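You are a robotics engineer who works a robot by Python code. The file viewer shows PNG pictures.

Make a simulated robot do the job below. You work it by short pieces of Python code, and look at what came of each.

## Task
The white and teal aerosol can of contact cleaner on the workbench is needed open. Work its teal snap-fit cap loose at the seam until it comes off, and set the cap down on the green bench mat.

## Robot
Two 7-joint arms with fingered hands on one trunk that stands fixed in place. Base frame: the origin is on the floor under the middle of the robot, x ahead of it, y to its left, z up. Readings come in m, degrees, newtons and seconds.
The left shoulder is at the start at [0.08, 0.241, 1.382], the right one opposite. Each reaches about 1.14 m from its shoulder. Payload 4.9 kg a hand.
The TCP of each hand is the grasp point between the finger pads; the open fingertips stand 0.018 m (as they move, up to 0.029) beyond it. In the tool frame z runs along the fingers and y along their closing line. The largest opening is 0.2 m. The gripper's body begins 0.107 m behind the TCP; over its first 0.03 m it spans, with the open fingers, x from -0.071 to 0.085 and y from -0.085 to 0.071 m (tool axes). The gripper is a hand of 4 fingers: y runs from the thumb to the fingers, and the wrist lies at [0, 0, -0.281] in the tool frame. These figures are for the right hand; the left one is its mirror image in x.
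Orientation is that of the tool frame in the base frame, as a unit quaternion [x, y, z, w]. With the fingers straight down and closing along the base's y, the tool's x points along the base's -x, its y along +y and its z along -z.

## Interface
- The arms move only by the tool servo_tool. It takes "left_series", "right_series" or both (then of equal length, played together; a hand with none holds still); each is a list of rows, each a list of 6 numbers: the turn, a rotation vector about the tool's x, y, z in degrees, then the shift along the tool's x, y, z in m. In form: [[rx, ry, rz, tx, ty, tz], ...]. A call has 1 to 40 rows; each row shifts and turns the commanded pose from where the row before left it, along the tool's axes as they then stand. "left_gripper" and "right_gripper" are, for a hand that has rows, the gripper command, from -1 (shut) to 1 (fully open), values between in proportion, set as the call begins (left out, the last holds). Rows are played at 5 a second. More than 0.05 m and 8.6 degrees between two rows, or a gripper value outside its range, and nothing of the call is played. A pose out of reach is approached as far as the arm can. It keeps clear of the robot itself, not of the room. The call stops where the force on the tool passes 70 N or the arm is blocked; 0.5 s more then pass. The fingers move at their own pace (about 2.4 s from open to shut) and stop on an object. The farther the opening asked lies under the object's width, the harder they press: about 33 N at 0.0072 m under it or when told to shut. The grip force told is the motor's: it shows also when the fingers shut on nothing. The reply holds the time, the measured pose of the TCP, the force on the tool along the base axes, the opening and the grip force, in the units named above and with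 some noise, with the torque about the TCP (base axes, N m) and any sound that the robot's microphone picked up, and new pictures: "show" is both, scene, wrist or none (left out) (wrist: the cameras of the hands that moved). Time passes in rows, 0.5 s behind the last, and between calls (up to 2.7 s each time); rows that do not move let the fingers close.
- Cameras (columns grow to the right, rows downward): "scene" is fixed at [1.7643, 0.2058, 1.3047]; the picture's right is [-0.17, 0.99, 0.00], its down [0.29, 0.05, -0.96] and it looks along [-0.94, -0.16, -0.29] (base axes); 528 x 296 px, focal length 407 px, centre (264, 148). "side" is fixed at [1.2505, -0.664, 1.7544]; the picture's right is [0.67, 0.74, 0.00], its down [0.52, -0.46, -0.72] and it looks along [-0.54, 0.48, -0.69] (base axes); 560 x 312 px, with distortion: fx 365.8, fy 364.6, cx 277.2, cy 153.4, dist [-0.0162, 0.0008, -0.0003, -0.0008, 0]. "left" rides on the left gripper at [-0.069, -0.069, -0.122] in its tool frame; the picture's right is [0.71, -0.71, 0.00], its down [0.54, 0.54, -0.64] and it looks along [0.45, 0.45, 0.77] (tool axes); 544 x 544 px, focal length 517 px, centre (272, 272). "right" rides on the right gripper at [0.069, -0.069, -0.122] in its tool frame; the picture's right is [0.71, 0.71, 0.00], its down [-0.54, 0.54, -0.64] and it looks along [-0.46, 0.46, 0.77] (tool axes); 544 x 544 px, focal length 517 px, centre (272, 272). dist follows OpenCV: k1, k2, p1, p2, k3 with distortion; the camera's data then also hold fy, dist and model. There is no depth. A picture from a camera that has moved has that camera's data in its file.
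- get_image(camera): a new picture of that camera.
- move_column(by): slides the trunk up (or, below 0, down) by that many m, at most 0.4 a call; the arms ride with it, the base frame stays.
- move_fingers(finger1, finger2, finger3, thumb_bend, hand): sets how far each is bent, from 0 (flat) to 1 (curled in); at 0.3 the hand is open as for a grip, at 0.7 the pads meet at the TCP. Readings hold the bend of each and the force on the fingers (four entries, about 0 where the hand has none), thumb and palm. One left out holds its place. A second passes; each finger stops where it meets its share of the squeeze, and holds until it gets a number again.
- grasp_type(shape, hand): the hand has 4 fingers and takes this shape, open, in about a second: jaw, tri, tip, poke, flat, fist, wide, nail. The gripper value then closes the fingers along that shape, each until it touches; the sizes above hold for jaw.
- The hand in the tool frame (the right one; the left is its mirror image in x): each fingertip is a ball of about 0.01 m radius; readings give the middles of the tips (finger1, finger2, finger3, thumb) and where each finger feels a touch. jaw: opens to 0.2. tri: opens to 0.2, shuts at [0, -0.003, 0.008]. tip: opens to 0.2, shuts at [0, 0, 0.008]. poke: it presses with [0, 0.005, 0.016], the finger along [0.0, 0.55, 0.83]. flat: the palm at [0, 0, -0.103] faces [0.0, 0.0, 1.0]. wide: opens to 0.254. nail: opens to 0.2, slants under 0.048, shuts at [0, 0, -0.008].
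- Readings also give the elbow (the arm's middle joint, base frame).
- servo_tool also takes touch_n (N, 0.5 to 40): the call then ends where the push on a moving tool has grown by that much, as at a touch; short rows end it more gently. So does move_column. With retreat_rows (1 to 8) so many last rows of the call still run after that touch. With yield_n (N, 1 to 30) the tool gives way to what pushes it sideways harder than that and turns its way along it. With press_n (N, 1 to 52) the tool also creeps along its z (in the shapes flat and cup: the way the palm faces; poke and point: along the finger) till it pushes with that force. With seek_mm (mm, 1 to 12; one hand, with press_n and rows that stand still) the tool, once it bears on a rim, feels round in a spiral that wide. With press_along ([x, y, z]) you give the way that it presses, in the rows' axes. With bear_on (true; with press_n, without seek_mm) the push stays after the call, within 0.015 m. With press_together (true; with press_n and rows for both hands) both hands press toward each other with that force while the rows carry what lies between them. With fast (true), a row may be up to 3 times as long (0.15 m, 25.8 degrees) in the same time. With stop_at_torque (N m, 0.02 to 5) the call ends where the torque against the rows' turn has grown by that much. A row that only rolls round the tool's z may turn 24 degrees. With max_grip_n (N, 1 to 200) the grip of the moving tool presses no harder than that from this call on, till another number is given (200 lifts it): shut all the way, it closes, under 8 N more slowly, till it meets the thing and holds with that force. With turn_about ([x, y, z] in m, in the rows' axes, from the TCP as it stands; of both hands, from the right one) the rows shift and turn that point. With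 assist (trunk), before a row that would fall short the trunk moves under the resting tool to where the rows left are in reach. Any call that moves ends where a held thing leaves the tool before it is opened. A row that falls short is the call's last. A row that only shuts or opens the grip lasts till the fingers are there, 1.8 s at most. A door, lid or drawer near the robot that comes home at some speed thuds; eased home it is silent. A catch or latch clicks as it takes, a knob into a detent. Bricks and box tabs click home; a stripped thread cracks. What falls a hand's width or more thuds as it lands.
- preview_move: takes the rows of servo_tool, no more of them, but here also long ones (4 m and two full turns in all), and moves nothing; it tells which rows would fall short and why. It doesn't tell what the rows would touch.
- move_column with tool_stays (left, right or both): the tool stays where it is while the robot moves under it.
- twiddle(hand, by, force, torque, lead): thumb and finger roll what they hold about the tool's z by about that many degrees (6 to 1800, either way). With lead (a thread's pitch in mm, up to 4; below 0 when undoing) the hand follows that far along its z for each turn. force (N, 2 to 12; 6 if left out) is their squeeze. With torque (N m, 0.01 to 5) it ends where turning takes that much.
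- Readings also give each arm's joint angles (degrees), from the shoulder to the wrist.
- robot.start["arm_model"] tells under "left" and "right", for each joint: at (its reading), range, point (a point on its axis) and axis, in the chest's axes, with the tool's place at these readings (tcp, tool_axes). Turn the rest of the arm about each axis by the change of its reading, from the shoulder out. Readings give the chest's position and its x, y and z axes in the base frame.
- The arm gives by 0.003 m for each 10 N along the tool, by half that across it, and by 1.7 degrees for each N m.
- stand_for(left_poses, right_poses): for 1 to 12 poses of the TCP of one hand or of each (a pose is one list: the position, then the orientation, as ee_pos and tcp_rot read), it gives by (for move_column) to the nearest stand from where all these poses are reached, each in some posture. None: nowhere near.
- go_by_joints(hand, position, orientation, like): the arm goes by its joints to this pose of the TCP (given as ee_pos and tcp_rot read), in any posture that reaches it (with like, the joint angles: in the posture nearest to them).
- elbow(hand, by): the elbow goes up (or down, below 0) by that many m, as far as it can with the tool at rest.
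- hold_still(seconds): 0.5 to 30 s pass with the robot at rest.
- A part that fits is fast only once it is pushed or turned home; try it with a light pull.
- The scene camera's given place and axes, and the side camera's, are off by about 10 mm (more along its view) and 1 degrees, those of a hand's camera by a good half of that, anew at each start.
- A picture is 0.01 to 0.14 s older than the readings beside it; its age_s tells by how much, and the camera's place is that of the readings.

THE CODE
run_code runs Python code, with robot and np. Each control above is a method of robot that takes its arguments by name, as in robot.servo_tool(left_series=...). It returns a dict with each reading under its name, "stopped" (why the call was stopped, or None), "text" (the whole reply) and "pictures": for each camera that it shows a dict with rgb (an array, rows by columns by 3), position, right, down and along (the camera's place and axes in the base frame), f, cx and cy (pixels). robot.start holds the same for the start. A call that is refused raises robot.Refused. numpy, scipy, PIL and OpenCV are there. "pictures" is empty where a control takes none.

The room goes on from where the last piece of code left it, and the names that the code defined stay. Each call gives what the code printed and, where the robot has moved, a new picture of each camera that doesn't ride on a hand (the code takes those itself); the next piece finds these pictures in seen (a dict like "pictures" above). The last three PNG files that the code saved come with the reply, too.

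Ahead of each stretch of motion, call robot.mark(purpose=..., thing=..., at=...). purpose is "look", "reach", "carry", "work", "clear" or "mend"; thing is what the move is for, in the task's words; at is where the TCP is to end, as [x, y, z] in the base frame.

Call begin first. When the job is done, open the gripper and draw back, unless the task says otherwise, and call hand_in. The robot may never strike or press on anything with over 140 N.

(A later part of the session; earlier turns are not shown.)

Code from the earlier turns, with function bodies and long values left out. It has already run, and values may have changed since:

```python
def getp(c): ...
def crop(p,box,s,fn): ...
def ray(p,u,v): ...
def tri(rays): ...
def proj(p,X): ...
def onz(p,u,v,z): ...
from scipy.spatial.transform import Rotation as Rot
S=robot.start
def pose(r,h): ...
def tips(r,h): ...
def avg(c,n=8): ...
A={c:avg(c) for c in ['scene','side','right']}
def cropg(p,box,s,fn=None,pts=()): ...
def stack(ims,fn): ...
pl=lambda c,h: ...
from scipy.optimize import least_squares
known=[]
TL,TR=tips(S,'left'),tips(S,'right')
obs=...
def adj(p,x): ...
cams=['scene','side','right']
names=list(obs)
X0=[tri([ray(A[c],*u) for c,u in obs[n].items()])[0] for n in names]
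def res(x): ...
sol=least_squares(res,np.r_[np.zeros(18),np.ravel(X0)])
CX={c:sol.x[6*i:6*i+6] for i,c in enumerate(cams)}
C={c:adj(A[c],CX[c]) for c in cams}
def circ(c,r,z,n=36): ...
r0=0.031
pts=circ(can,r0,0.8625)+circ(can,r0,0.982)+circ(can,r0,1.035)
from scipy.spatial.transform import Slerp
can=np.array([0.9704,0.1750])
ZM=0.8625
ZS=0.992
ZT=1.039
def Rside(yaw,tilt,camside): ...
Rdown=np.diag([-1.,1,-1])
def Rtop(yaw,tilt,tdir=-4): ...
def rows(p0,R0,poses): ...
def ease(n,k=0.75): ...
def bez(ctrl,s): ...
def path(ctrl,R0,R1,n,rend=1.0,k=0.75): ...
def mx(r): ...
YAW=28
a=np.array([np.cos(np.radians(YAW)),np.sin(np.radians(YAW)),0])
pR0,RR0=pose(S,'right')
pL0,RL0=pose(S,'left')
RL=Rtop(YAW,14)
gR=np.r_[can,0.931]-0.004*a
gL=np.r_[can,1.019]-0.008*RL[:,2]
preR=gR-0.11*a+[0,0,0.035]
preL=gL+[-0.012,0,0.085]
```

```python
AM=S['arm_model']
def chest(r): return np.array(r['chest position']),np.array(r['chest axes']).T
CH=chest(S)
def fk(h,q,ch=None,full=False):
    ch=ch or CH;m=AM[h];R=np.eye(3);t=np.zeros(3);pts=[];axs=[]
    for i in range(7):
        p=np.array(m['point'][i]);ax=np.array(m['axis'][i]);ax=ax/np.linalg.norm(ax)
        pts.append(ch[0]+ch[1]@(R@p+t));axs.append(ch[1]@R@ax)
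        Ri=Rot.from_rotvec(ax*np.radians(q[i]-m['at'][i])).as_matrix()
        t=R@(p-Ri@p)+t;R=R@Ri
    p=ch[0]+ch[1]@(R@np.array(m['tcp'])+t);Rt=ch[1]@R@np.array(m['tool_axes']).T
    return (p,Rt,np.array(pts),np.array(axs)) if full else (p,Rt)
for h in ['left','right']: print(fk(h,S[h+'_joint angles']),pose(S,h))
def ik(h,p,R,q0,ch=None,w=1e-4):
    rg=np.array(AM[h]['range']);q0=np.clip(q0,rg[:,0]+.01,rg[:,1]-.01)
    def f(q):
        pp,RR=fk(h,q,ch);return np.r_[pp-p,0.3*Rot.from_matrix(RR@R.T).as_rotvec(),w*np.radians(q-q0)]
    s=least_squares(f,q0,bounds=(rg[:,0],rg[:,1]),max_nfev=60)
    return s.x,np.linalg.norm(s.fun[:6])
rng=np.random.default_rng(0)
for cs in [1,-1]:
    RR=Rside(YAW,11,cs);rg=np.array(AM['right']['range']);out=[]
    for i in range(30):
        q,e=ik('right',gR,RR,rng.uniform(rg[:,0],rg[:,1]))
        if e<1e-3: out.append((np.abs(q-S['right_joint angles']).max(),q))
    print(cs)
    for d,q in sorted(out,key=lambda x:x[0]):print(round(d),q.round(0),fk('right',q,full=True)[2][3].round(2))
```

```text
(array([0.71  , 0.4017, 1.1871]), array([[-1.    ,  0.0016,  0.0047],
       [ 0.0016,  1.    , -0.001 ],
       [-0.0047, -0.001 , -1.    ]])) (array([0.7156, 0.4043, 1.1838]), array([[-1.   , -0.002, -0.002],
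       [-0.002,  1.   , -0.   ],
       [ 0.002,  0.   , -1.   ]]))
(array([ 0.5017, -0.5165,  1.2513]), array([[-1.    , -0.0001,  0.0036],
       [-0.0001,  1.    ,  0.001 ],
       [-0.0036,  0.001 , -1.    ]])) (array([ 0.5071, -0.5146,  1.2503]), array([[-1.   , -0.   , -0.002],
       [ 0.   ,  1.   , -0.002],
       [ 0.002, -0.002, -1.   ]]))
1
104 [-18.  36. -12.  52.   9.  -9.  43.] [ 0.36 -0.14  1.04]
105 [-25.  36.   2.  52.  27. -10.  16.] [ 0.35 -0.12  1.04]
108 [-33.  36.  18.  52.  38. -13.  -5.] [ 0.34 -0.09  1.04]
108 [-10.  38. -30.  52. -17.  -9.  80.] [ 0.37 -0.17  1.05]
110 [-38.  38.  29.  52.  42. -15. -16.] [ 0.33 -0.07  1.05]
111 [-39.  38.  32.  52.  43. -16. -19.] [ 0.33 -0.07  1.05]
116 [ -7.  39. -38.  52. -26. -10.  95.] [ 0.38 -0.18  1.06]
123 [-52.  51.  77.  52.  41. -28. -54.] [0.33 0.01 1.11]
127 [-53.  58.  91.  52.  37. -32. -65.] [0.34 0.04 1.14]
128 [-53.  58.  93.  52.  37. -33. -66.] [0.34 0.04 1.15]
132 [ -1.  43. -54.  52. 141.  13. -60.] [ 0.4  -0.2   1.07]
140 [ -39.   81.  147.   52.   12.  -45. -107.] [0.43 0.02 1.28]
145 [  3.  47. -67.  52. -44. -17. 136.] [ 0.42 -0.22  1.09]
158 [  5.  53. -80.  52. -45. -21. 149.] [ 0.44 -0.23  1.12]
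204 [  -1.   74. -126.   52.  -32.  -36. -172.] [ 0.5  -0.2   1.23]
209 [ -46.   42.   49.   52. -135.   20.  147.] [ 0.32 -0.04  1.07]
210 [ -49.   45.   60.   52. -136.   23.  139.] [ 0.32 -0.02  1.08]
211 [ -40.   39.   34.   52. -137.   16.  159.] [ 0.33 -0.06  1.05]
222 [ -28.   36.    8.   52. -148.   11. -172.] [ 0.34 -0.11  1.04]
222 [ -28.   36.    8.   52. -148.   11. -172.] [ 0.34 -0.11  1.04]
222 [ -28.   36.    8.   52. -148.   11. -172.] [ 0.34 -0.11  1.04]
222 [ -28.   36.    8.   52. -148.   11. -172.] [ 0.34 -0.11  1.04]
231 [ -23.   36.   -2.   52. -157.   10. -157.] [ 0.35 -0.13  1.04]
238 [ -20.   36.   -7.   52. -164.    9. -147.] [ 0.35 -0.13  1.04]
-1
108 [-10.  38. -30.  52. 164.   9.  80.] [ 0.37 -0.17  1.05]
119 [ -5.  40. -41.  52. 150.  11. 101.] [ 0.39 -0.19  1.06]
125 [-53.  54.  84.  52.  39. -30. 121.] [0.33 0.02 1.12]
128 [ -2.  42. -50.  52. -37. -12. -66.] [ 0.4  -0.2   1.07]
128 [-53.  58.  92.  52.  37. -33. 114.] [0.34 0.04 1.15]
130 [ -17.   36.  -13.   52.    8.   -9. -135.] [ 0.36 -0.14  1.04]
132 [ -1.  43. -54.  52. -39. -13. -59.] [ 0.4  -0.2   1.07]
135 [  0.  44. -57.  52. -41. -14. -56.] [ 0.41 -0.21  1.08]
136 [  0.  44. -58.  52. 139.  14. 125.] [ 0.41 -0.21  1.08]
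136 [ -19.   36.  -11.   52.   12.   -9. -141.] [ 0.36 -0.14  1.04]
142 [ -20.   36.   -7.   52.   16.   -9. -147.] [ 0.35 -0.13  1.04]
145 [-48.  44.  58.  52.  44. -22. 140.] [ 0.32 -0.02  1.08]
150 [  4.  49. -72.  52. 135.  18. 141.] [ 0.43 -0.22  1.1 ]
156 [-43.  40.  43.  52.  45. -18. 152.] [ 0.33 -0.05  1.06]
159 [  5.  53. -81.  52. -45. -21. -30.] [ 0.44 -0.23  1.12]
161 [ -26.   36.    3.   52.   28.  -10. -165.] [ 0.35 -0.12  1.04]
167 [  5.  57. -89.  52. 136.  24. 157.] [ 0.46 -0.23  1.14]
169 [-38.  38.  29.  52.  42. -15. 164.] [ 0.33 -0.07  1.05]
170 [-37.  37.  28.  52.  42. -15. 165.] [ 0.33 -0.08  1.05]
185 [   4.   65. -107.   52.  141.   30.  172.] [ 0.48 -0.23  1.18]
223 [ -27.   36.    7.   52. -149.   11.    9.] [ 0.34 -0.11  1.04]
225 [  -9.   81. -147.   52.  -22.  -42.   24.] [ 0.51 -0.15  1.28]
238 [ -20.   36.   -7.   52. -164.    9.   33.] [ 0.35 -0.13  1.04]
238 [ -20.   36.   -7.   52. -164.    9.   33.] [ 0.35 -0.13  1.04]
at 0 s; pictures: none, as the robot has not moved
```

```python
q0=np.array(S['right_joint angles'])
RR=Rside(YAW,11,1)
for seed in [[-10,38,-30,75,-10,-9,80],[-18,36,-12,75,9,-9,43],[-30,36,18,75,30,-9,0]]:
    q1,e=ik('right',preR,RR,np.array(seed,float));print(q1.round(0),e)
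    ps=[fk('right',q0+(q1-q0)*s) for s in ease(28)]
    print(np.array([p for p,_ in ps])[::3].round(2).tolist())
    rr=rows(pR0,RR0,ps+[(gR,RR)]);print(mx(rr[1:-1]))
    print(robot.preview_move(right_series=rr)['text'][:260])
for yaw in [0,15,28,45,60]:
  for cs in [1,-1]:
    aa=np.array([np.cos(np.radians(yaw)),np.sin(np.radians(yaw)),0])
    R_=Rside(yaw,11,cs);pre=gR-0.11*aa+[0,0,0.035]
    pr=path([pR0,pre-0.17*aa+[0,0,0.07],pre],RR0,R_,26)+[(gR,R_)]
    print(yaw,cs,robot.preview_move(right_series=rows(pR0,RR0,pr))['text'][:170].replace('\n',' '))
```

```text
[  6.  23. -41.  84.  -3. -23.  63.] 6.322630250399443e-08
[[0.5, -0.53, 1.26], [0.46, -0.6, 1.31], [0.42, -0.67, 1.43], [0.43, -0.67, 1.61], [0.55, -0.53, 1.77], [0.74, -0.31, 1.76], [0.9, -0.1, 1.56], [0.94, 0.03, 1.29], [0.91, 0.1, 1.08], [0.87, 0.12, 0.97]]
(np.float64(14.3), np.float64(0.112))
every row is in reach
right fingertips at the last pose, as now bent (base frame): [[0.951, 0.251, 1.007], [1.023, 0.115, 1.007], [0.998, 0.102, 0.856], [0.925, 0.238, 0.855]]
[ -6.  20. -23.  84.   4. -23.  48.] 8.057473763932339e-07
[[0.5, -0.53, 1.26], [0.47, -0.59, 1.29], [0.45, -0.66, 1.39], [0.47, -0.67, 1.56], [0.59, -0.56, 1.7], [0.77, -0.36, 1.71], [0.91, -0.14, 1.53], [0.95, 0.01, 1.28], [0.91, 0.09, 1.08], [0.87, 0.12, 0.97]]
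(np.float64(13.7), np.float64(0.106))
every row is in reach
right fingertips at the last pose, as now bent (base frame): [[0.951, 0.251, 1.007], [1.024, 0.115, 1.007], [0.998, 0.102, 0.855], [0.925, 0.238, 0.855]]
[-40.  20.  22.  84.  18. -25.  20.] 1.0541943095962894e-06
[[0.5, -0.52, 1.25], [0.49, -0.57, 1.27], [0.49, -0.63, 1.32], [0.55, -0.65, 1.42], [0.67, -0.58, 1.53], [0.83, -0.4, 1.54], [0.93, -0.18, 1.43], [0.95, -0.01, 1.24], [0.91, 0.09, 1.07], [0.87, 0.12, 0.97]]
(np.float64(12.9), np.float64(0.092))
every row is in reach
right fingertips at the last pose, as now bent (base frame): [[0.951, 0.252, 1.007], [1.023, 0.115, 1.007], [0.998, 0.102, 0.856], [0.925, 0.239, 0.855]]
0 1 right hand would fall short: row 16, 17, 18, 19, 20, 21, 22, 23, 24, 25, 26, 27 (row 16: the arm would meet the robot's body; short by 0.01 m and 2.0 degrees; another pos
0 -1 every row is in reach right fingertips at the last pose, as now bent (base frame): [[0.961, 0.096, 0.856], [0.961, 0.25, 0.856], [0.99, 0.25, 1.008], [0.99, 0.095, 1.008]
15 1 right hand would fall short: row 18, 19, 20, 21, 22, 23, 24, 25, 26, 27 (row 18: joint 3, 5 at its end (1 is at the shoulder); short by 0.008 m and 2.0 degrees; another p
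15 -1 every row is in reach right fingertips at the last pose, as now bent (base frame): [[0.981, 0.097, 0.856], [0.941, 0.246, 0.856], [0.969, 0.253, 1.007], [1.009, 0.104, 1.
28 1 right hand would fall short: row 21, 22, 23, 24, 25, 26, 27 (row 21: joint 3, 5 at its end (1 is at the shoulder); short by 0.029 m and 5.0 degrees; another posture of th
28 -1 right hand would fall short: row 17, 18, 19, 20, 21, 22, 23, 24, 25, 26, 27 (row 17: joint 5 at its end (1 is at the shoulder); short by 0.028 m and 4.0 degrees; another 
45 1 every row is in reach right fingertips at the last pose, as now bent (base frame): [[0.928, 0.243, 1.008], [1.037, 0.134, 1.008], [1.017, 0.114, 0.856], [0.907, 0.223, 0.
45 -1 every row is in reach right fingertips at the last pose, as now bent (base frame): [[1.017, 0.114, 0.856], [0.908, 0.223, 0.856], [0.929, 0.243, 1.008], [1.038, 0.134, 1.
60 1 every row is in reach right fingertips at the last pose, as now bent (base frame): [[0.912, 0.231, 1.007], [1.045, 0.154, 1.007], [1.031, 0.129, 0.856], [0.897, 0.206, 0.
60 -1 every row is in reach right fingertips at the last pose, as now bent (base frame): [[1.031, 0.129, 0.856], [0.897, 0.206, 0.856], [0.912, 0.231, 1.008], [1.046, 0.154, 1.
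at 0 s; pictures: scene, side
```

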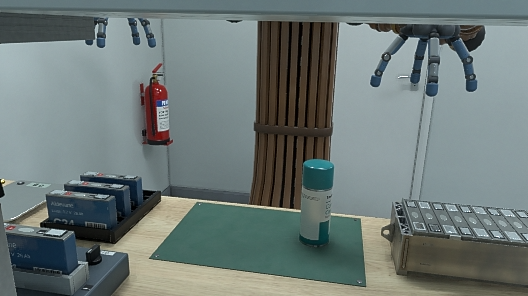

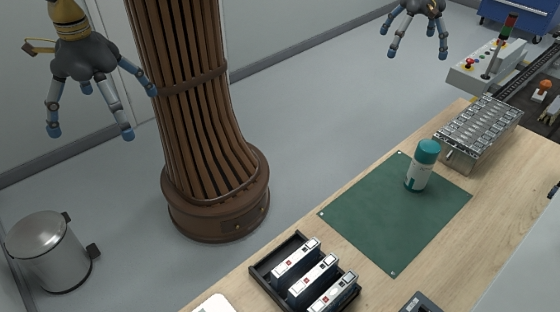

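```python
def sim(h,q,poses,sub=4):
    q=np.array(q,float);out=[];p0,R0=fk(h,q)
    rg=np.array(AM[h]['range'])
    for p,R in poses:
        for k in range(sub*3):
            pp,Rr,pts,ax=fk(h,q,full=True)
            J=np.vstack([np.cross(ax,pp-pts).T,0.3*ax.T])
            e=np.r_[p-pp,0.3*Rot.from_matrix(R@Rr.T).as_rotvec()]
            q=np.clip(q+0.4*np.degrees(J.T@np.linalg.solve(J@J.T+1e-5*np.eye(6),e)),rg[:,0],rg[:,1])
        out.append(np.r_[q,fk(h,q,full=True)[2][3]*100,np.linalg.norm(e)*1000])
    return np.array(out)
YAW=45
a=np.array([np.cos(np.radians(YAW)),np.sin(np.radians(YAW)),0])
gR=np.r_[can,0.931]-0.004*a
preR=gR-0.11*a+[0,0,0.035]
for cs in [1,-1]:
    R_=Rside(YAW,11,cs)
    pr=path([pR0,preR-0.2*a+[-0.03,0.0,0.09],preR],RR0,R_,26)+[(gR,R_)]
    print(cs);print(sim('right',q0,pr)[::2].round(0))
    print(robot.preview_move(right_series=rows(pR0,RR0,pr))['text'][:170])
print(np.array([p for p,_ in pr])[::2])
for yl in [45,-45]:
    RL=Rtop(yl,14);gL=np.r_[can,1.019]-0.008*RL[:,2];preL=gL+[-0.012,0,0.085]
    pl_=path([pL0,preL+[-0.06,0.05,0.05],preL],RL0,RL,26)+[(gL,RL)]
    print(yl,sim('left',S['left_joint angles'],pl_)[::5].round(0),robot.preview_move(left_series=rows(pL0,RL0,pl_))['text'][:170])
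```

```text
1
[[-24. 102.  79. 116.  74.  96.  -2.  49. -10. 148.   0.]
 [-26. 102.  80. 115.  75.  98.   3.  49.  -9. 148.   0.]
 [-28. 102.  83. 115.  77. 101.  10.  49.  -8. 148.   0.]
 [-30. 102.  87. 115.  82. 104.  20.  48.  -6. 148.   0.]
 [-32. 102.  93. 114.  88. 105.  31.  47.  -4. 147.   0.]
 [-35. 103. 100. 114.  97. 105.  43.  46.  -3. 147.   0.]
 [-36. 103. 109. 112. 108. 103.  54.  46.  -2. 147.   0.]
 [-37. 104. 119. 110. 120.  98.  63.  45.  -1. 147.   0.]
 [-37. 103. 128. 105. 132.  92.  69.  45.  -0. 145.   0.]
 [-36. 101. 136.  99. 142.  87.  73.  46.  -0. 143.   0.]
 [-35.  98. 142.  92. 151.  81.  76.  46.  -1. 141.   0.]
 [-34.  95. 147.  84. 157.  77.  77.  46.  -1. 138.   0.]
 [-34.  91. 147.  78. 163.  74.  80.  46.  -1. 136.   4.]
 [-30.  79. 147.  44. 164.  53.  85.  46.  -4. 126.   5.]]
every row is in reach
right fingertips at the last pose, as now bent (base frame): [[0.929, 0.243, 1.008], [1.038, 0.134, 1.008], [1.018, 0.113, 0.856], [0.908, 0.222, 0.
-1
[[-25. 102.  78. 117.  75.  95.  -4.  49.  -9. 148.   0.]
 [-29. 102.  79. 120.  79.  94.  -6.  48.  -7. 148.   0.]
 [-34. 101.  81. 125.  85.  92.  -9.  46.  -3. 148.   0.]
 [-41. 101.  83. 129.  94.  90. -13.  44.   2. 147.   0.]
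 [-48.  99.  88. 133. 106.  88. -18.  40.   6. 146.   0.]
 [-55.  97.  95. 135. 121.  86. -23.  37.  10. 143.   0.]
 [-60.  94. 102. 133. 138.  84. -29.  34.  12. 140.   0.]
 [-63.  89. 108. 128. 154.  82. -35.  32.  14. 136.   0.]
 [-64.  85. 113. 120. 164.  80. -43.  31.  14. 133.  21.]
 [-58.  89. 123. 110. 164.  78. -62.  35.  12. 135.  59.]
 [-47.  94. 135.  98. 164.  76. -82.  41.   7. 138.  47.]
 [-39.  94. 144.  88. 164.  74. -94.  44.   2. 138.  20.]
 [-35.  91. 147.  79. 164.  73. -99.  46.  -0. 136.   5.]
 [-30.  79. 147.  44. 164.  53. -95.  46.  -4. 126.   5.]]
every row is in reach
right fingertips at the last pose, as now bent (base frame): [[1.018, 0.113, 0.856], [0.909, 0.222, 0.856], [0.929, 0.242, 1.008], [1.039, 0.133, 1.
[[ 0.5108 -0.5064  1.2469]
 [ 0.5232 -0.4794  1.2356]
 [ 0.542  -0.439   1.2187]
 [ 0.5669 -0.3871  1.1967]
 [ 0.5973 -0.3263  1.1706]
 [ 0.6323 -0.2596  1.1414]
 [ 0.6709 -0.1907  1.1106]
 [ 0.7118 -0.1232  1.0796]
 [ 0.7533 -0.0608  1.0498]
 [ 0.7937 -0.0065  1.0226]
 [ 0.8305  0.0371  0.9995]
 [ 0.8612  0.0688  0.9816]
 [ 0.883   0.0887  0.9696]
 [ 0.9676  0.1722  0.931 ]]
45 [[  53.   77.  -65.   91.   76. -115.  123.   38.   57.  130.    0.]
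 [  48.   77.  -64.   87.   74. -112.  129.   40.   54.  130.    0.]
 [  40.   77.  -64.   80.   70. -107.  140.   44.   50.  130.    0.]
 [  31.   78.  -64.   70.   65. -101.  151.   48.   43.  131.    0.]
 [  22.   79.  -64.   58.   61.  -94.  159.   50.   37.  131.    0.]
 [  18.   79.  -64.   51.   59.  -90.  162.   51.   34.  131.    0.]] every row is in reach
left fingertips at the last pose, as now bent (base frame): [[1.045, 0.252, 1.038], [0.895, 0.252, 1.0], [0.894, 0.096, 1.003], [1.045, 0.096, 1.04]
-45 [[  53.   77.  -65.   91.   76. -115.  121.   38.   57.  130.    0.]
 [  48.   78.  -66.   87.   74. -112.  116.   40.   54.  131.    0.]
 [  41.   80.  -68.   80.   71. -106.  106.   44.   50.  132.    0.]
 [  32.   81.  -70.   70.   69.  -98.   94.   48.   44.  133.    0.]
 [  23.   82.  -71.   58.   67.  -91.   81.   50.   38.  133.    0.]
 [  19.   82.  -72.   51.   66.  -86.   74.   51.   35.  133.    0.]] every row is in reach
left fingertips at the last pose, as now bent (base frame): [[1.045, 0.096, 1.04], [1.045, 0.252, 1.038], [0.894, 0.252, 1.0], [0.894, 0.096, 1.003]
at 0 s; pictures: scene, side
```

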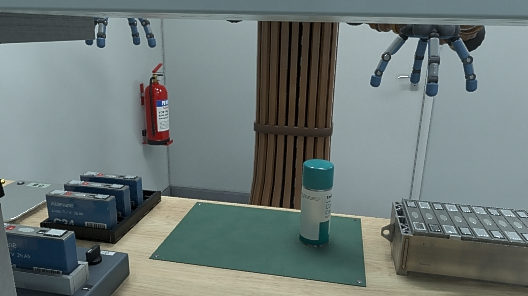

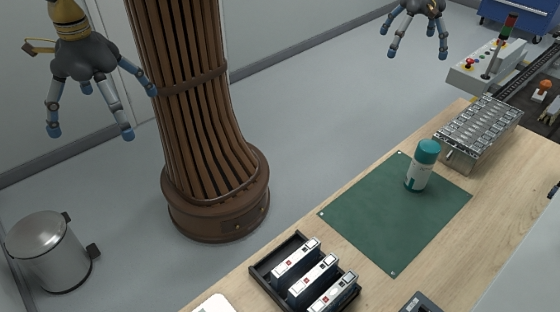

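```python
def design(q0,q1,ctrl,n,pw=1.0,k=0.75):
    pp=[p for p,_ in path(ctrl,np.eye(3),np.eye(3),n,k=k)]
    q=q0.copy();out=[];Q=[]
    for s,p in zip(ease(n,k),pp):
        qd=q0+(q1-q0)*s; qd[4:]=(q0+(q1-q0)*s**pw)[4:]
        def f(x):
            qq=qd.copy();qq[[0,1,3]]=x;return fk('right',qq)[0]-p
        x=least_squares(f,q[[0,1,3]]).x;q=qd.copy();q[[0,1,3]]=x
        out.append(fk('right',q));Q.append(q)
    return out,np.array(Q)
for YAW,q3 in [(35,40),(35,60),(45,40),(45,60)]:
    a=np.array([np.cos(np.radians(YAW)),np.sin(np.radians(YAW)),0])
    gR=np.r_[can,0.931]-0.004*a;preR=gR-0.11*a+[0,0,0.035]
    RR=Rside(YAW,11,1)
    q1,e=ik('right',preR,RR,np.array([-50,35,q3,80,40,-30,-30.]))
    ps,Q=design(q0,q1,[pR0,preR-0.2*a+[-0.0,-0.03,0.10],preR],28)
    rr=rows(pR0,RR0,ps+[(gR,RR)])
    print(YAW,q3,q1.round(0),mx(rr[1:-1]),'total turn',np.linalg.norm(np.array(rr)[:,:3],axis=1).sum().round())
    print(np.c_[Q,[R[:,2] for _,R in ps]][::4].round(1))
    print(sim('right',q0,ps+[(gR,RR)])[::4].round(0))
    print(robot.preview_move(right_series=rr)['text'][:170])
```

```text
35 40 [-51.  25.  46.  82.  38. -37. -12.] (np.float64(34.5), np.float64(0.046)) total turn 300.0
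[[-26.2 100.6  77.6 116.   73.6  93.7  -4.8  -0.   -0.   -1. ]
 [-45.7  85.3  74.8 118.3  70.4  81.7  -5.5  -0.1  -0.5  -0.9]
 [-78.7  10.6  69.9 113.8  64.9  61.4  -6.6   0.4  -0.8   0.4]
 [-92.6 -41.   63.7 111.3  58.   35.9  -8.    0.8   0.3   0.5]
 [-79.4 -16.1  57.3 110.1  50.9   9.3  -9.5   0.9   0.3   0.3]
 [-65.7   5.9  51.7 100.3  44.6 -14.1 -10.8   0.9   0.4   0.1]
 [-55.4  19.6  47.7  88.5  40.2 -30.5 -11.7   0.9   0.5  -0.1]]
[[ -26.  100.   78.  116.   74.   94.   -5.   49.   -8.  147.    0.]
 [ -45.   84.   74.  118.   71.   83.   -6.   42.    5.  135.    0.]
 [ -87.   20.   84.  114.   56.   53.   -1.   13.   -9.   96.    0.]
 [-107.   12.  125.  111.  -66.   42.   91.    9.  -16.   94.   22.]
 [-106.   24.  117.  110.  -92.   37.  108.    7.   -7.   97.    0.]
 [ -88.   27.   94.  100. -120.   34.  133.   13.   -4.   98.    0.]
 [ -72.   37.   84.   89. -139.   44.  142.   20.    1.  103.    0.]
 [ -48.   50.   73.   51. -140.   36.  128.   34.   -1.  111.    0.]]
every row is in reach
right fingertips at the last pose, as now bent (base frame): [[0.942, 0.248, 1.007], [1.03, 0.122, 1.007], [1.006, 0.105, 0.856], [0.918, 0.232, 0.8
35 60 [-56.  28.  55.  82.  38. -39. -17.] (np.float64(37.1), np.float64(0.048)) total turn 306.0
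[[-26.2 100.7  77.7 116.   73.6  93.7  -4.8  -0.   -0.   -1. ]
 [-45.1  87.5  75.6 118.4  70.3  81.5  -5.9  -0.1  -0.4  -0.9]
 [-78.7  17.9  72.1 114.4  64.8  60.8  -7.8   0.4  -0.9   0.3]
 [-92.6 -31.   67.7 109.5  57.9  34.9 -10.2   0.8   0.2   0.6]
 [-86.7 -20.9  63.  110.6  50.7   7.8 -12.7   0.9   0.4   0.3]
 [-71.8   6.9  59.  100.7  44.3 -16.  -14.8   0.9   0.4   0.1]
 [-60.9  22.1  56.1  88.7  39.9 -32.7 -16.3   0.9   0.5  -0.1]]
[[ -26.  100.   78.  116.   74.   94.   -5.   49.   -9.  147.    0.]
 [ -45.   86.   74.  118.   71.   83.   -7.   43.    4.  136.    0.]
 [ -83.   25.   82.  114.   58.   54.   -3.   14.   -5.   98.    0.]
 [-107.   12.  121.  110.  -53.   32.   80.    9.  -16.   94.   40.]
 [-106.   20.  117.  111.  -95.   40.  106.    8.  -10.   96.    0.]
 [ -88.   27.   94.  101. -122.   34.  132.   13.   -4.   98.    0.]
 [ -72.   38.   84.   89. -140.   44.  142.   20.    1.  103.    0.]
 [ -48.   51.   74.   51. -140.   36.  127.   35.   -1.  111.    0.]]
every row is in reach
right fingertips at the last pose, as now bent (base frame): [[0.942, 0.249, 1.008], [1.03, 0.123, 1.008], [1.006, 0.106, 0.856], [0.917, 0.233, 0.8
45 40 [-41.  29.  44.  76.  49. -50. -25.] (np.float64(35.9), np.float64(0.045)) total turn 305.0
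[[-26.3 100.5  77.6 116.   73.7  93.6  -4.9  -0.   -0.   -1. ]
 [-46.1  84.   74.5 118.4  71.4  80.4  -6.8  -0.1  -0.5  -0.9]
 [-77.9   5.6  69.3 113.9  67.6  58.1 -10.    0.5  -0.8   0.4]
 [-90.9 -48.3  62.7 114.   62.8  30.1 -13.9   0.8   0.4   0.4]
 [-70.9 -10.3  55.8 110.2  57.7   0.8 -18.1   0.9   0.3   0.3]
 [-57.    9.2  49.8  98.9  53.3 -24.8 -21.7   0.9   0.5   0. ]
 [-46.2  22.8  45.5  84.7  50.2 -42.9 -24.3   0.8   0.6  -0.1]]
[[ -26.  100.   77.  116.   74.   94.   -5.   49.   -8.  147.    0.]
 [ -46.   83.   74.  118.   72.   81.   -7.   42.    5.  134.    0.]
 [ -89.   15.   87.  114.   58.   49.   -4.   12.  -12.   95.    0.]
 [-107.   10.  129.  114.  -79.   46.  100.    9.  -18.   94.   12.]
 [-105.   19.  113.  110.  -99.   30.  119.    8.  -10.   95.    0.]
 [ -78.   23.   84.   99. -124.   38.  141.   16.   -8.   97.    0.]
 [ -60.   34.   73.   85. -135.   53.  143.   24.   -4.  102.    0.]
 [ -39.   50.   65.   44. -138.   45.  127.   38.   -5.  111.    0.]]
every row is in reach
right fingertips at the last pose, as now bent (base frame): [[0.929, 0.243, 1.008], [1.038, 0.134, 1.007], [1.018, 0.113, 0.856], [0.908, 0.223, 0.
45 60 [-46.  32.  53.  76.  46. -53. -29.] (np.float64(35.5), np.float64(0.047)) total turn 308.0
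[[-26.3 100.7  77.7 116.   73.7  93.5  -5.   -0.   -0.   -1. ]
 [-45.6  86.2  75.4 118.3  71.2  80.1  -7.1  -0.1  -0.5  -0.9]
 [-77.9  12.3  71.6 114.1  66.9  57.4 -10.8   0.4  -0.8   0.4]
 [-90.9 -39.   66.7 111.9  61.6  28.8 -15.4   0.8   0.3   0.5]
 [-77.1 -12.3  61.7 110.7  56.   -1.  -20.2   0.9   0.3   0.2]
 [-62.9  10.7  57.2  99.5  51.2 -27.2 -24.5   0.9   0.5   0. ]
 [-51.6  25.3  54.1  85.   47.7 -45.6 -27.4   0.8   0.6  -0.1]]
[[ -26.  100.   78.  116.   74.   94.   -5.   49.   -8.  147.    0.]
 [ -45.   85.   74.  118.   72.   82.   -8.   42.    5.  135.    0.]
 [ -84.   21.   84.  114.   59.   49.   -6.   14.   -9.   96.    0.]
 [-107.   10.  124.  112.  -71.   36.   93.   10.  -18.   94.   22.]
 [-105.   17.  114.  111. -101.   32.  117.    9.  -12.   95.    0.]
 [ -78.   23.   84.  100. -126.   38.  140.   16.   -8.   97.    0.]
 [ -60.   34.   73.   85. -137.   53.  143.   24.   -4.  102.    0.]
 [ -40.   50.   65.   44. -138.   45.  127.   38.   -4.  111.    0.]]
every row is in reach
right fingertips at the last pose, as now bent (base frame): [[0.929, 0.242, 1.007], [1.038, 0.133, 1.007], [1.018, 0.113, 0.856], [0.908, 0.222, 0.
at 0 s; pictures: scene, side
```

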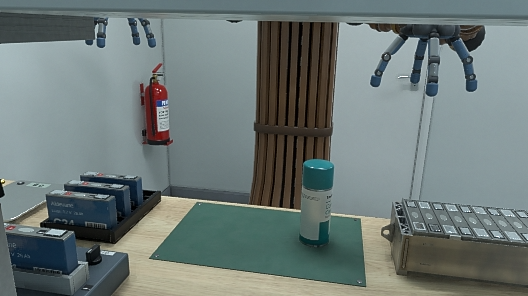

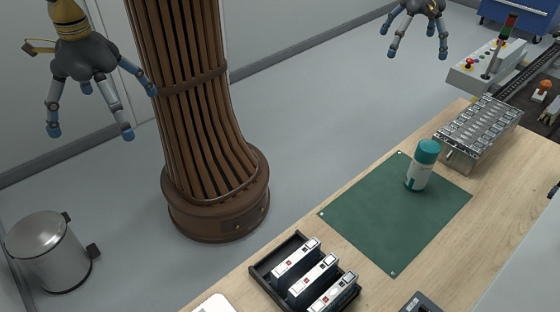

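```python
def sim(h,q,poses,sub=6,ch=None):
    q=np.array(q,float);out=[];rg=np.array(AM[h]['range']);mid=rg.mean(1);half=(rg[:,1]-rg[:,0])/2
    for p,R in poses:
        for k in range(sub):
            pp,Rr,pts,ax=fk(h,q,ch,full=True)
            J=np.vstack([np.cross(ax,pp-pts).T,0.3*ax.T])
            e=np.r_[p-pp,0.3*Rot.from_matrix(R@Rr.T).as_rotvec()]
            Ji=J.T@np.linalg.inv(J@J.T+1e-5*np.eye(6))
            m=half-np.abs(q-mid)
            g=-np.sign(q-mid)*np.clip(25-m,0,None)*0.08
            q=np.clip(q+0.6*np.degrees(Ji@e)+(np.eye(7)-Ji@J)@g,rg[:,0],rg[:,1])
        out.append(np.r_[q,fk(h,q,ch,full=True)[2][3]*100,np.linalg.norm(e)*1000,(half-np.abs(q-mid)).min()])
    return np.array(out)
for yaw in [0,10,20,45,60,75]:
  for cs in [1,-1]:
   for rend in [0.7,1.0]:
    aa=np.array([np.cos(np.radians(yaw)),np.sin(np.radians(yaw)),0])
    R_=Rside(yaw,11,cs);g_=np.r_[can,0.931]-0.004*aa;pre=g_-0.11*aa+[0,0,0.035]
    pr=path([pR0,pre-0.17*aa+[0,0,0.08],pre],RR0,R_,26,rend=rend)+[((pre+g_)/2,R_),(g_,R_)]
    o=sim('right',q0,pr)
    print(yaw,cs,rend,o[-1,:10].round(0),'minmargin',o[:,-1].min().round(),'err',o[:,-2].max().round(1),'jlen',np.linalg.norm(np.diff(o[:,:7],axis=0),axis=1).sum().round(),robot.preview_move(right_series=rows(pR0,RR0,pr))['text'][:21])
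```

```text
0 1 0.7 [-55.  59.  86.  38. 164. -17. 172.  33.   5. 115.] minmargin 0.0 err 406.1 jlen 398.0 right hand would fall
0 1 1.0 [-55.  59.  86.  38. 164. -17. 172.  33.   5. 115.] minmargin 0.0 err 216.6 jlen 359.0 right hand would fall
0 -1 0.7 [-55.  64. 101.  38. 136. -19.  12.  34.   6. 118.] minmargin 0.0 err 19.0 jlen 293.0 right hand would fall
0 -1 1.0 [-54.  67. 110.  38. 121. -22.  18.  35.   6. 119.] minmargin 9.0 err 1.0 jlen 257.0 every row is in reach
10 1 0.7 [-39.  85. 147.  61. 164.  44.  47.  44.   2. 131.] minmargin 0.0 err 316.2 jlen 255.0 right hand would fall
10 1 1.0 [-39.  85. 147.  61. 164.  44.  47.  44.   2. 131.] minmargin 0.0 err 316.2 jlen 236.0 right hand would fall
10 -1 0.7 [-56.  50.  69.  48. 138.  -2.  40.  31.   3. 111.] minmargin 0.0 err 105.3 jlen 322.0 right hand would fall
10 -1 1.0 [-55.  50.  68.  48. 146.  -2.  33.  31.   3. 110.] minmargin 6.0 err 0.8 jlen 256.0 every row is in reach
20 1 0.7 [-37.  85. 147.  58. 164.  44.  58.  45.   1. 131.] minmargin 0.0 err 221.0 jlen 240.0 right hand would fall
20 1 1.0 [-37.  85. 147.  58. 164.  44.  58.  45.   1. 131.] minmargin 0.0 err 221.0 jlen 226.0 right hand would fall
20 -1 0.7 [-38.  37.  23.  52. 164.   8.  45.  33.  -7. 105.] minmargin 0.0 err 276.9 jlen 360.0 right hand would fall
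20 -1 1.0 [-37.  37.  21.  52. 163.   8.  50.  33.  -7. 105.] minmargin 0.0 err 70.0 jlen 304.0 every row is in reach
45 1 0.7 [-31.  79. 147.  44. 164.  53.  85.  46.  -4. 126.] minmargin 0.0 err 10.5 jlen 226.0 every row is in reach
45 1 1.0 [-31.  79. 147.  44. 164.  53.  85.  46.  -4. 126.] minmargin 0.0 err 12.7 jlen 207.0 every row is in reach
45 -1 0.7 [-31.  79. 147.  44. 164.  53. -95.  46.  -4. 126.] minmargin 0.0 err 10.7 jlen 247.0 every row is in reach
45 -1 1.0 [-31.  79. 147.  44. 164.  53. -95.  46.  -4. 126.] minmargin 0.0 err 52.2 jlen 243.0 every row is in reach
60 1 0.7 [-17.  66. 134.   9. 151.  51. 105.  47. -16. 117.] minmargin 4.0 err 5.9 jlen 244.0 every row is in reach
60 1 1.0 [-17.  66. 134.   9. 151.  51. 104.  47. -16. 117.] minmargin 7.0 err 5.9 jlen 228.0 every row is in reach
60 -1 0.7 [-17.  66. 134.   9. 151.  51. -75.  47. -16. 117.] minmargin 7.0 err 6.0 jlen 260.0 every row is in reach
60 -1 1.0 [-17.  66. 133.   9. 152.  51. -75.  47. -16. 117.] minmargin 5.0 err 5.9 jlen 243.0 every row is in reach
75 1 0.7 [ 107.  -66. -147.    2. -164. -115.  172.   22.   16.  123.] minmargin 0.0 err 1622.3 jlen 717.0 right hand would fall
75 1 1.0 [ 107.  -66. -147.    2. -164. -115.  172.   22.   16.  123.] minmargin 0.0 err 850.8 jlen 714.0 right hand would fall
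75 -1 0.7 [-107.  -66.  139.    2.   69. -115.  160.   23.  -64.  123.] minmargin 0.0 err 1396.0 jlen 588.0 right hand would fall
75 -1 1.0 [-36.  81. 138.  60. 155.  87. -89.  45.  -1. 128.] minmargin 5.0 err 180.0 jlen 280.0 right hand would fall
at 0 s; pictures: scene, side
```

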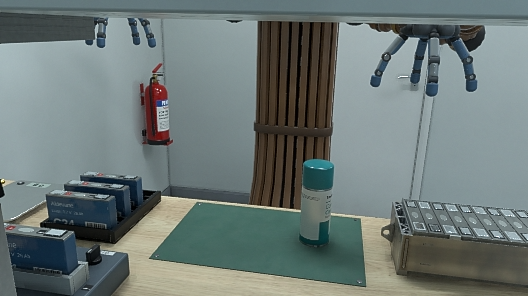

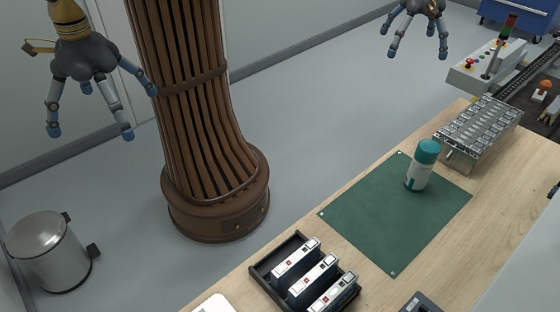

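```python
import time
def fkv(h,Q):
    m=AM[h];N=len(Q);R=np.tile(np.eye(3),(N,1,1));t=np.zeros((N,3))
    for i in range(7):
        p=np.array(m['point'][i]);ax=np.array(m['axis'][i]);ax=ax/np.linalg.norm(ax)
        Ri=Rot.from_rotvec(np.outer(np.radians(Q[:,i]-m['at'][i]),ax)).as_matrix()
        t=np.einsum('nij,nj->ni',R,p-Ri@p)+t;R=R@Ri
    return CH[0]+(R@np.array(m['tcp'])+t)@CH[1].T, CH[1]@R@np.array(m['tool_axes']).T
def opt(q0,q1,pg,Rg,N=12,wp=6,wr=1.3):
    rg=np.array(AM['right']['range']);mid=rg.mean(1);half=(rg[:,1]-rg[:,0])/2
    def f(x):
        Q=np.vstack([q0,x.reshape(N,7)]);p,R=fkv('right',Q)
        dR=Rot.from_matrix(np.transpose(R[:-1],(0,2,1))@R[1:]).as_rotvec()
        return np.r_[np.radians(np.diff(Q,axis=0)).ravel(),wp*np.diff(p,axis=0).ravel(),wr*dR.ravel(),
          100*(p[-1]-pg),30*Rot.from_matrix(R[-1]@Rg.T).as_rotvec(),
          0.03*np.clip(25-(half-np.abs(Q[1:]-mid)),0,None).ravel()]
    x0=np.array([q0+(q1-q0)*s for s in np.arange(1,N+1)/N]).ravel()
    s=least_squares(f,x0,max_nfev=80)
    return np.vstack([q0,s.x.reshape(N,7)]),s.cost
OP={}
for yaw in [10,25,40]:
  for cs in [1,-1]:
    aa=np.array([np.cos(np.radians(yaw)),np.sin(np.radians(yaw)),0])
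    R_=Rside(yaw,11,cs);g_=np.r_[can,0.931]-0.004*aa;pre=g_-0.11*aa+[0,0,0.035]
    for sd,seed in enumerate([[-50,35,60,80,40,-30,-30 if cs==1 else 120],[-10,35,-30,80,140,15,-80 if cs==1 else 80]]):
        q1,e=ik('right',pre,R_,np.array(seed,float))
        Q,c=opt(q0,q1,pre,R_);p,R=fkv('right',Q)
        OP[yaw,cs,sd]=Q
        print(yaw,cs,sd,round(c,2),Q[-1].round(),'len',np.linalg.norm(np.diff(p,axis=0),axis=1).sum().round(2),'turn',np.degrees(Rot.from_matrix(np.transpose(R[:-1],(0,2,1))@R[1:]).magnitude()).sum().round())
```

```text
10 1 0 2.41 [-80.  52.  93.  80.  26. -13. -36.] len 0.82 turn 223.0
10 1 1 2.56 [-55.  24.  30.  80. 131.  26. -98.] len 0.82 turn 224.0
10 -1 0 1.75 [-72.  76. 122.  80.  49. -32.  86.] len 0.82 turn 108.0
10 -1 1 1.61 [-74.  33.  63.  80. 142.  16.  53.] len 0.82 turn 97.0
25 1 0 2.57 [-74.  44.  86.  84.  29. -35. -32.] len 0.81 turn 234.0
25 1 1 3.16 [ 23.  40. -80.  84. 151.  33. -65.] len 0.83 turn 234.0
25 -1 0 1.96 [-65.  76. 122.  84.  25. -52. 102.] len 0.8 turn 128.0
25 -1 1 2.47 [ 16.  29. -61.  84. 157.  28.  93.] len 0.82 turn 126.0
40 1 0 2.78 [-60.  41.  78.  80.  36. -55. -37.] len 0.8 turn 244.0
40 1 1 3.35 [  29.   59. -101.   80.  141.   17.  -32.] len 0.83 turn 244.0
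40 -1 0 2.19 [-54.  74. 120.  80.  11. -70. 105.] len 0.79 turn 147.0
40 -1 1 2.89 [ 30.  54. -96.  80. 148.  15. 135.] len 0.82 turn 146.0
at 0 s; pictures: none, as the robot has not moved
```

```python
for YAW in [0,4,8]:
    a=np.array([np.cos(np.radians(YAW)),np.sin(np.radians(YAW)),0])
    RR=Rside(YAW,11,-1);gR=np.r_[can,0.931]-0.004*a;preR=gR-0.115*a+[0,0,0.03]
    for mid in [preR+[-0.12,-0.15,0.08],preR+[-0.10,-0.25,0.10],preR+[-0.12,-0.05,0.06]]:
        pr=path([pR0,mid,preR],RR0,RR,26)
        full=pr+path([preR,gR],RR,RR,4)+path([gR,gR+[-0.15,0,0.02],gR+[-0.22,-0.12,0.08]],RR,RR,6)
        o=sim('right',q0,full)
        print(YAW,o[25,:10].round(0),o[29,:10].round(0),o[-1,:10].round(0),'minmargin',o[:,-1].min().round(),'err',o[:,-2].max().round(1),robot.preview_move(right_series=rows(pR0,RR0,full))['text'][:100].split('\n')[0])
print(o[:26:2].round());print(np.array([p for p,_ in pr])[::2])
```

```text
0 [-80.  59.  98.  72. 137.  -5.  26.  19.  13. 115.] [-55.  64. 102.  38. 134. -20.  13.  34.   6. 118.] [-103.   40.   96.  106.  146.   19.   38.    6.    4.  104.] minmargin 4.0 err 0.7 every row is in reach
0 [-80.  59.  98.  72. 138.  -5.  25.  19.  13. 115.] [-55.  64. 102.  38. 135. -20.  12.  34.   6. 118.] [-103.   40.   96.  106.  147.   19.   38.    6.    5.  104.] minmargin 4.0 err 0.7 every row is in reach
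0 [-80.  59.  99.  72. 134.  -6.  29.  19.  13. 115.] [-55.  65. 104.  38. 131. -20.  14.  34.   6. 118.] [-103.   39.   95.  106.  145.   20.   41.    6.    4.  103.] minmargin 4.0 err 0.7 every row is in reach
4 [-81.  50.  88.  76. 143.   3.  31.  17.   9. 110.] [-57.  60.  91.  43. 136. -12.  22.  33.   6. 115.] [-104.   31.   92.  108.  150.   25.   44.    6.   -1.  100.] minmargin 3.0 err 0.7 every row is in reach
4 [-81.  50.  88.  76. 144.   3.  30.  17.   9. 110.] [-57.  60.  91.  43. 137. -12.  21.  33.   6. 115.] [-104.   31.   92.  108.  150.   25.   43.    6.   -1.  100.] minmargin 3.0 err 0.7 every row is in reach
4 [-81.  50.  88.  76. 143.   3.  31.  17.   9. 110.] [-57.  60.  91.  43. 136. -12.  22.  33.   6. 115.] [-104.   31.   91.  108.  149.   25.   44.    6.   -1.  100.] minmargin 3.0 err 0.7 every row is in reach
8 [-80.  42.  79.  79. 151.  10.  33.  17.   5. 105.] [-57.  53.  77.  46. 140.  -5.  31.  31.   4. 112.] [-103.   19.   83.  109.  151.   31.   54.    9.   -9.   96.] minmargin 4.0 err 0.7 every row is in reach
8 [-80.  42.  79.  79. 152.  10.  32.  17.   5. 105.] [-57.  53.  77.  46. 140.  -5.  31.  31.   4. 112.] [-103.   19.   84.  109.  151.   31.   54.    9.   -9.   96.] minmargin 3.0 err 0.7 every row is in reach
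8 [-80.  42.  79.  79. 151.  10.  33.  17.   5. 105.] [-57.  53.  77.  46. 139.  -5.  32.  31.   4. 112.] [-103.   19.   83.  109.  151.   31.   54.    9.   -9.   96.] minmargin 4.0 err 0.7 every row is in reach
[[-25. 102.  78. 117.  75.  94.  -4.  49.  -9. 148.   0.  21.]
 [-30. 101.  79. 121.  78.  92.  -4.  48.  -6. 148.   0.  23.]
 [-37. 100.  79. 126.  84.  90.  -5.  45.  -1. 147.   0.  21.]
 [-47.  97.  81. 131.  93.  87.  -4.  41.   5. 145.   0.  16.]
 [-58.  94.  84. 136. 105.  82.  -2.  35.  11. 141.   0.  11.]
 [-69.  88.  89. 137. 118.  76.   1.  28.  16. 137.   1.  10.]
 [-79.  82.  95. 135. 131.  67.   5.  20.  19. 132.   1.  12.]
 [-87.  75.  99. 129. 142.  56.   8.  14.  19. 126.   1.  18.]
 [-92.  68. 101. 120. 150.  44.  11.  11.  17. 121.   1.  14.]
 [-93.  60.  99. 110. 155.  34.  14.  10.  14. 115.   0.   9.]
 [-92.  52.  94.  99. 156.  25.  19.  11.  11. 110.   0.   8.]
 [-87.  46.  87.  89. 155.  17.  25.  14.   8. 107.   0.   9.]
 [-82.  43.  81.  81. 152.  12.  31.  16.   6. 106.   0.  12.]]
[[ 0.5104 -0.5056  1.247 ]
 [ 0.5212 -0.4759  1.236 ]
 [ 0.5376 -0.4315  1.2195]
 [ 0.5593 -0.3743  1.1981]
 [ 0.5856 -0.307   1.1725]
 [ 0.6157 -0.2329  1.1439]
 [ 0.6488 -0.1558  1.1134]
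 [ 0.6838 -0.0798  1.0824]
 [ 0.7197 -0.009   1.0521]
 [ 0.7553  0.0527  1.024 ]
 [ 0.7894  0.102   0.9992]
 [ 0.82    0.1362  0.9792]
 [ 0.8443  0.1544  0.9652]]
at 0 s; pictures: scene, side
```

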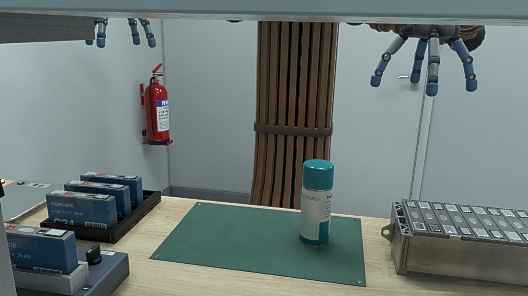

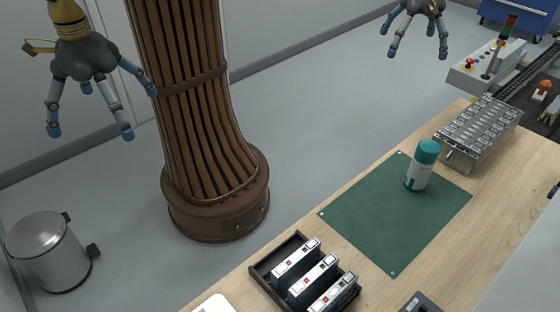

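```python
YAW=8
a=np.array([np.cos(np.radians(YAW)),np.sin(np.radians(YAW)),0])
RR=Rside(YAW,11,-1);gR=np.r_[can,0.935]-0.004*a;preR=gR-0.085*a+[0,0,0.022]
RL=Rtop(YAW,12.5,tdir=0);gL=np.r_[can,1.019]-0.008*RL[:,2];preL=gL+[-0.008,0,0.075]
def path2(ctrl,R0,R1,n,pw=1,k=0.75):
    pp=path(ctrl,R0,R1,n,k=k);sl=Slerp([0,1],Rot.from_matrix([R0,R1]))
    return [(p,sl(min(1,e**pw)).as_matrix()) for (p,_),e in zip(pp,ease(n,k))]
N=26
pr=path2([pR0,[0.74,-0.25,1.21],preR+[-0.085,-0.02,0.075],preR],RR0,RR,N,pw=1.25)
pl_=path([pL0,preL+[-0.06,0.05,0.06],preL],RL0,RL,N)
o=sim('right',q0,pr+path([preR,gR],RR,RR,4));print(o[::2].round());print(np.array([p for p,_ in pr])[::3])
rR,rL=rows(pR0,RR0,pr),rows(pL0,RL0,pl_);print(mx(rR),mx(rL))
place=np.array([0.90,0.03,ZM+(gL[2]-ZS)])
print(robot.preview_move(right_series=rows(pR0,RR0,pr+[(gR,RR)]*4),left_series=rows(pL0,RL0,pl_+[(gL,RL),(gL+[0,0,0.08],RL),(place+[0,0,0.15],RL),(place,RL)]))['text'])
```

```text
[[-25. 102.  78. 116.  74.  95.  -3.  49.  -9. 148.   0.  20.]
 [-29. 102.  79. 116.  76.  94.  -0.  48.  -7. 148.   0.  21.]
 [-35. 101.  79. 118.  80.  92.   3.  46.  -3. 147.   0.  23.]
 [-42.  99.  80. 119.  86.  89.   6.  43.   2. 146.   0.  25.]
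 [-51.  96.  81. 121.  95.  85.   9.  39.   8. 144.   0.  26.]
 [-60.  92.  84. 122. 105.  78.  12.  34.  13. 140.   1.  25.]
 [-69.  86.  87. 122. 116.  70.  15.  28.  16. 135.   1.  25.]
 [-77.  79.  91. 118. 127.  60.  17.  22.  18. 129.   1.  29.]
 [-82.  71.  93. 112. 137.  49.  19.  18.  17. 123.   1.  25.]
 [-85.  63.  93. 103. 145.  37.  21.  16.  15. 118.   0.  19.]
 [-84.  55.  90.  93. 150.  26.  23.  16.  12. 113.   0.  14.]
 [-81.  49.  84.  83. 151.  17.  27.  17.   9. 109.   0.  13.]
 [-76.  45.  78.  75. 150.  10.  32.  20.   6. 107.   0.  14.]
 [-71.  44.  74.  69. 147.   7.  36.  22.   5. 107.   0.  17.]
 [-60.  51.  75.  53. 141.  -2.  34.  29.   5. 111.   0.  23.]]
[[ 0.5139 -0.5068  1.2491]
 [ 0.5501 -0.4618  1.2408]
 [ 0.6028 -0.3853  1.2228]
 [ 0.6611 -0.2825  1.1924]
 [ 0.7164 -0.165   1.1502]
 [ 0.7649 -0.0476  1.1   ]
 [ 0.8064  0.0544  1.0476]
 [ 0.8432  0.1271  0.9994]
 [ 0.8749  0.1599  0.9638]]
(np.float64(5.5), np.float64(0.046)) (np.float64(0.8), np.float64(0.019))
every row is in reach
left fingertips at the last pose, as now bent (base frame): [[1.007, 0.044, 0.915], [0.886, 0.138, 0.887], [0.795, 0.013, 0.867], [0.916, -0.08, 0.894]]
right fingertips at the last pose, as now bent (base frame): [[0.971, 0.097, 0.86], [0.949, 0.25, 0.86], [0.978, 0.254, 1.011], [1.0, 0.1, 1.012]]
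at 0 s; pictures: scene, side
```

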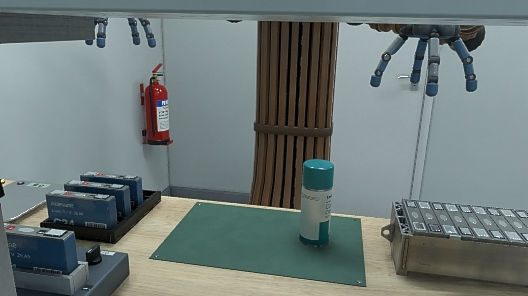

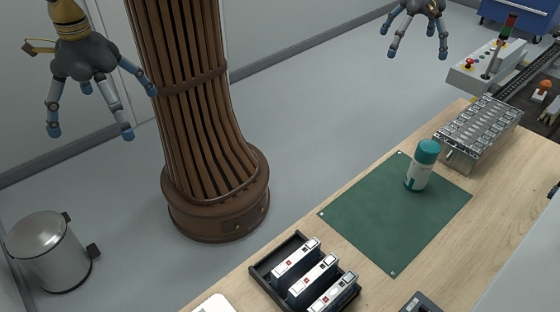

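```python
def handpts(rad):
    P_=[]
    for d in [(1,0),(0,1),(-1,0),(0,-1)]:
        for r,z in [(rad,0.008),(rad+0.005,-0.015),(0.088,-0.052),(0.05,-0.1),(0.06,-0.13)]:P_.append([d[0]*r,d[1]*r,z])
    return np.array(P_)
dm=min(np.linalg.norm((p+handpts(0.08)@R.T)[:,None]-(p2+handpts(0.065)@R2.T)[None],axis=2).min() for (p,R),(p2,R2) in zip(pr,pl_))
print('hand clearance',dm);assert dm>0.045
robot.mark(purpose='reach',thing='aerosol can of contact cleaner (right hand) and its teal cap (left hand)',at=[float(v) for v in preR])
r=robot.servo_tool(right_series=rR,left_series=rL,right_gripper=0.3,left_gripper=0.0,show='wrist')
print(r['text']);print(preR,preL)
W={c:getp(c) for c in ['left','right']}
stack([cropg(W[c],(0,0,544,544),1) for c in W],'c.png')
```

```text
hand clearance 0.04537936764426776
time_s: 6.6
left_ee_pos: [0.9602, 0.174, 1.1041]
left_tcp_rot: [-0.068, 0.992, -0.009, 0.109]
left_wrist_force: [-0.7, -0.8, -0.5]
left_wrist_torque: [0.06, 0.02, -0.04]
left_gripper_width: 0.0998
left_grasp_force: 0.1
left_shape: jaw
left_bend: [0.5, 0.5, 0.5, 0.5]
left_finger forces: [0.1, 0.0, 0.0, 0.0, 0.0, 0.0]
left_fingertips: [[-0.0588, -0.0007, 0.0087], [0.0008, 0.0597, 0.0083], [0.0594, -0.0002, 0.0075], [0.0, -0.0596, 0.0089]]
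left_joint angles: [18.5, 85.0, -78.7, 50.0, 72.2, -84.3, 128.4]
left_elbow: [0.5167, 0.3421, 1.352]
right_ee_pos: [0.882, 0.1635, 0.959]
right_tcp_rot: [-0.345, 0.691, -0.202, 0.602]
right_wrist_force: [0.1, -0.7, 0.5]
right_wrist_torque: [0.01, 0.04, 0.0]
right_gripper_width: 0.1301
right_grasp_force: 0.0
right_shape: jaw
right_bend: [0.44, 0.44, 0.44, 0.44]
right_finger forces: [0.1, 0.0, 0.0, 0.1, 0.0, 0.0]
right_fingertips: [[0.0747, -0.0002, 0.0081], [-0.0004, 0.0738, 0.0086], [-0.0743, 0.0011, 0.0078], [0.0002, -0.0745, 0.0076]]
right_joint angles: [-74.9, 42.2, 74.4, 74.3, 146.1, 9.3, 38.4]
right_elbow: [0.199, 0.0491, 1.0607]
left joints allow a turn about the tool's z of: [300.0, -50.0]
right joints allow a turn about the tool's z of: [150.0, -280.0]
trunk travel left (down, up): [-0.4, 0.44]
chest position: [0.0066, 0.0018, 1.3813]
chest axes: [[1.0, 0.0, -0.005], [0.0, 1.0, -0.0018], [0.005, 0.0018, 1.0]]
[0.8823 0.1626 0.957 ] [0.9607 0.175  1.1018]
at 7 s; pictures: scene, side, c.png
```

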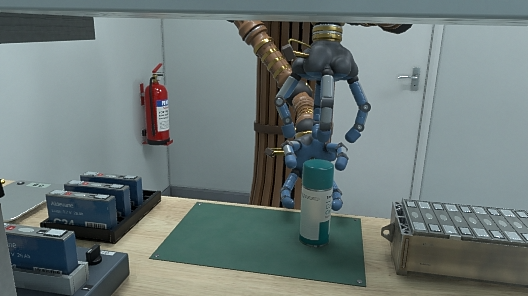

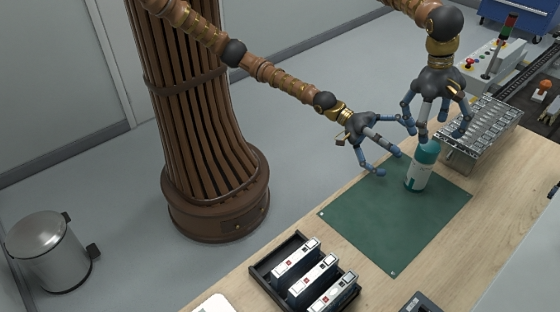

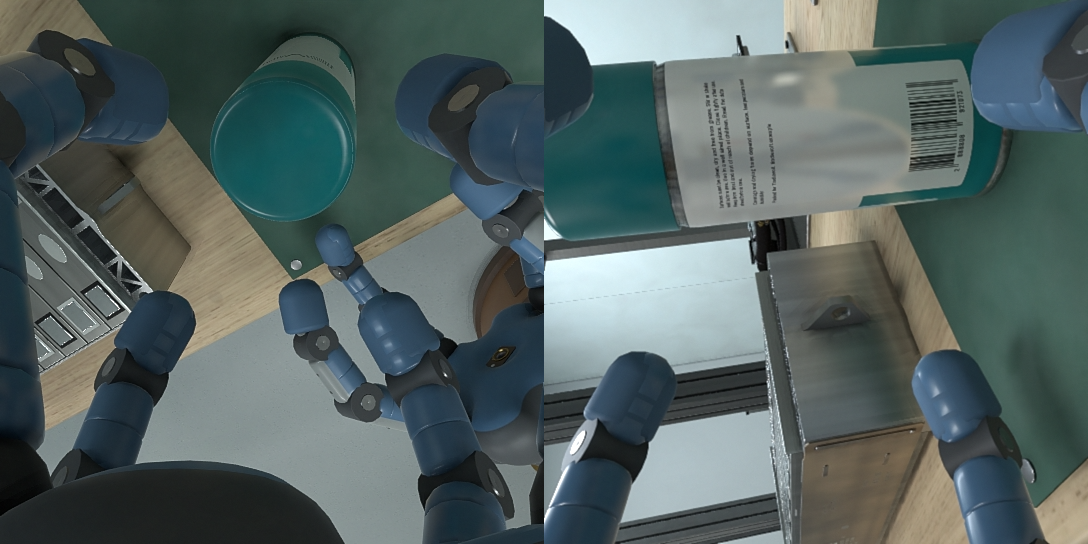

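```python
S1=r;cmdR=pr[-1];cmdL=pl_[-1]
r0=0.0325
def ov(can,zs=ZS,zt=ZT):
    pts=circ(can,r0,ZM,48)+circ(can,r0,zs,48)+circ(can,r0-0.0005,zt-0.004,48)
    cropg(W['left'],(180,0,400,290),4,'a.png',pts=[proj(W['left'],x) for x in pts])
    cropg(W['right'],(0,0,544,272),3,'b.png',pts=[proj(W['right'],x) for x in pts])
ov(can)
A2={c:avg(c) for c in ['scene','side']};C2={c:adj(A2[c],CX[c]) for c in A2}
T=np.vstack([tips(S1,'left'),tips(S1,'right')])
stack([cropg(C2['scene'],(260,90,380,255),5,pts=[proj(C2['scene'],x) for x in T]),cropg(C2['side'],(340,80,480,200),6,pts=[proj(C2['side'],x) for x in T])],'c.png')
```

```text
at 7 s; pictures: a.png, b.png, c.png
```

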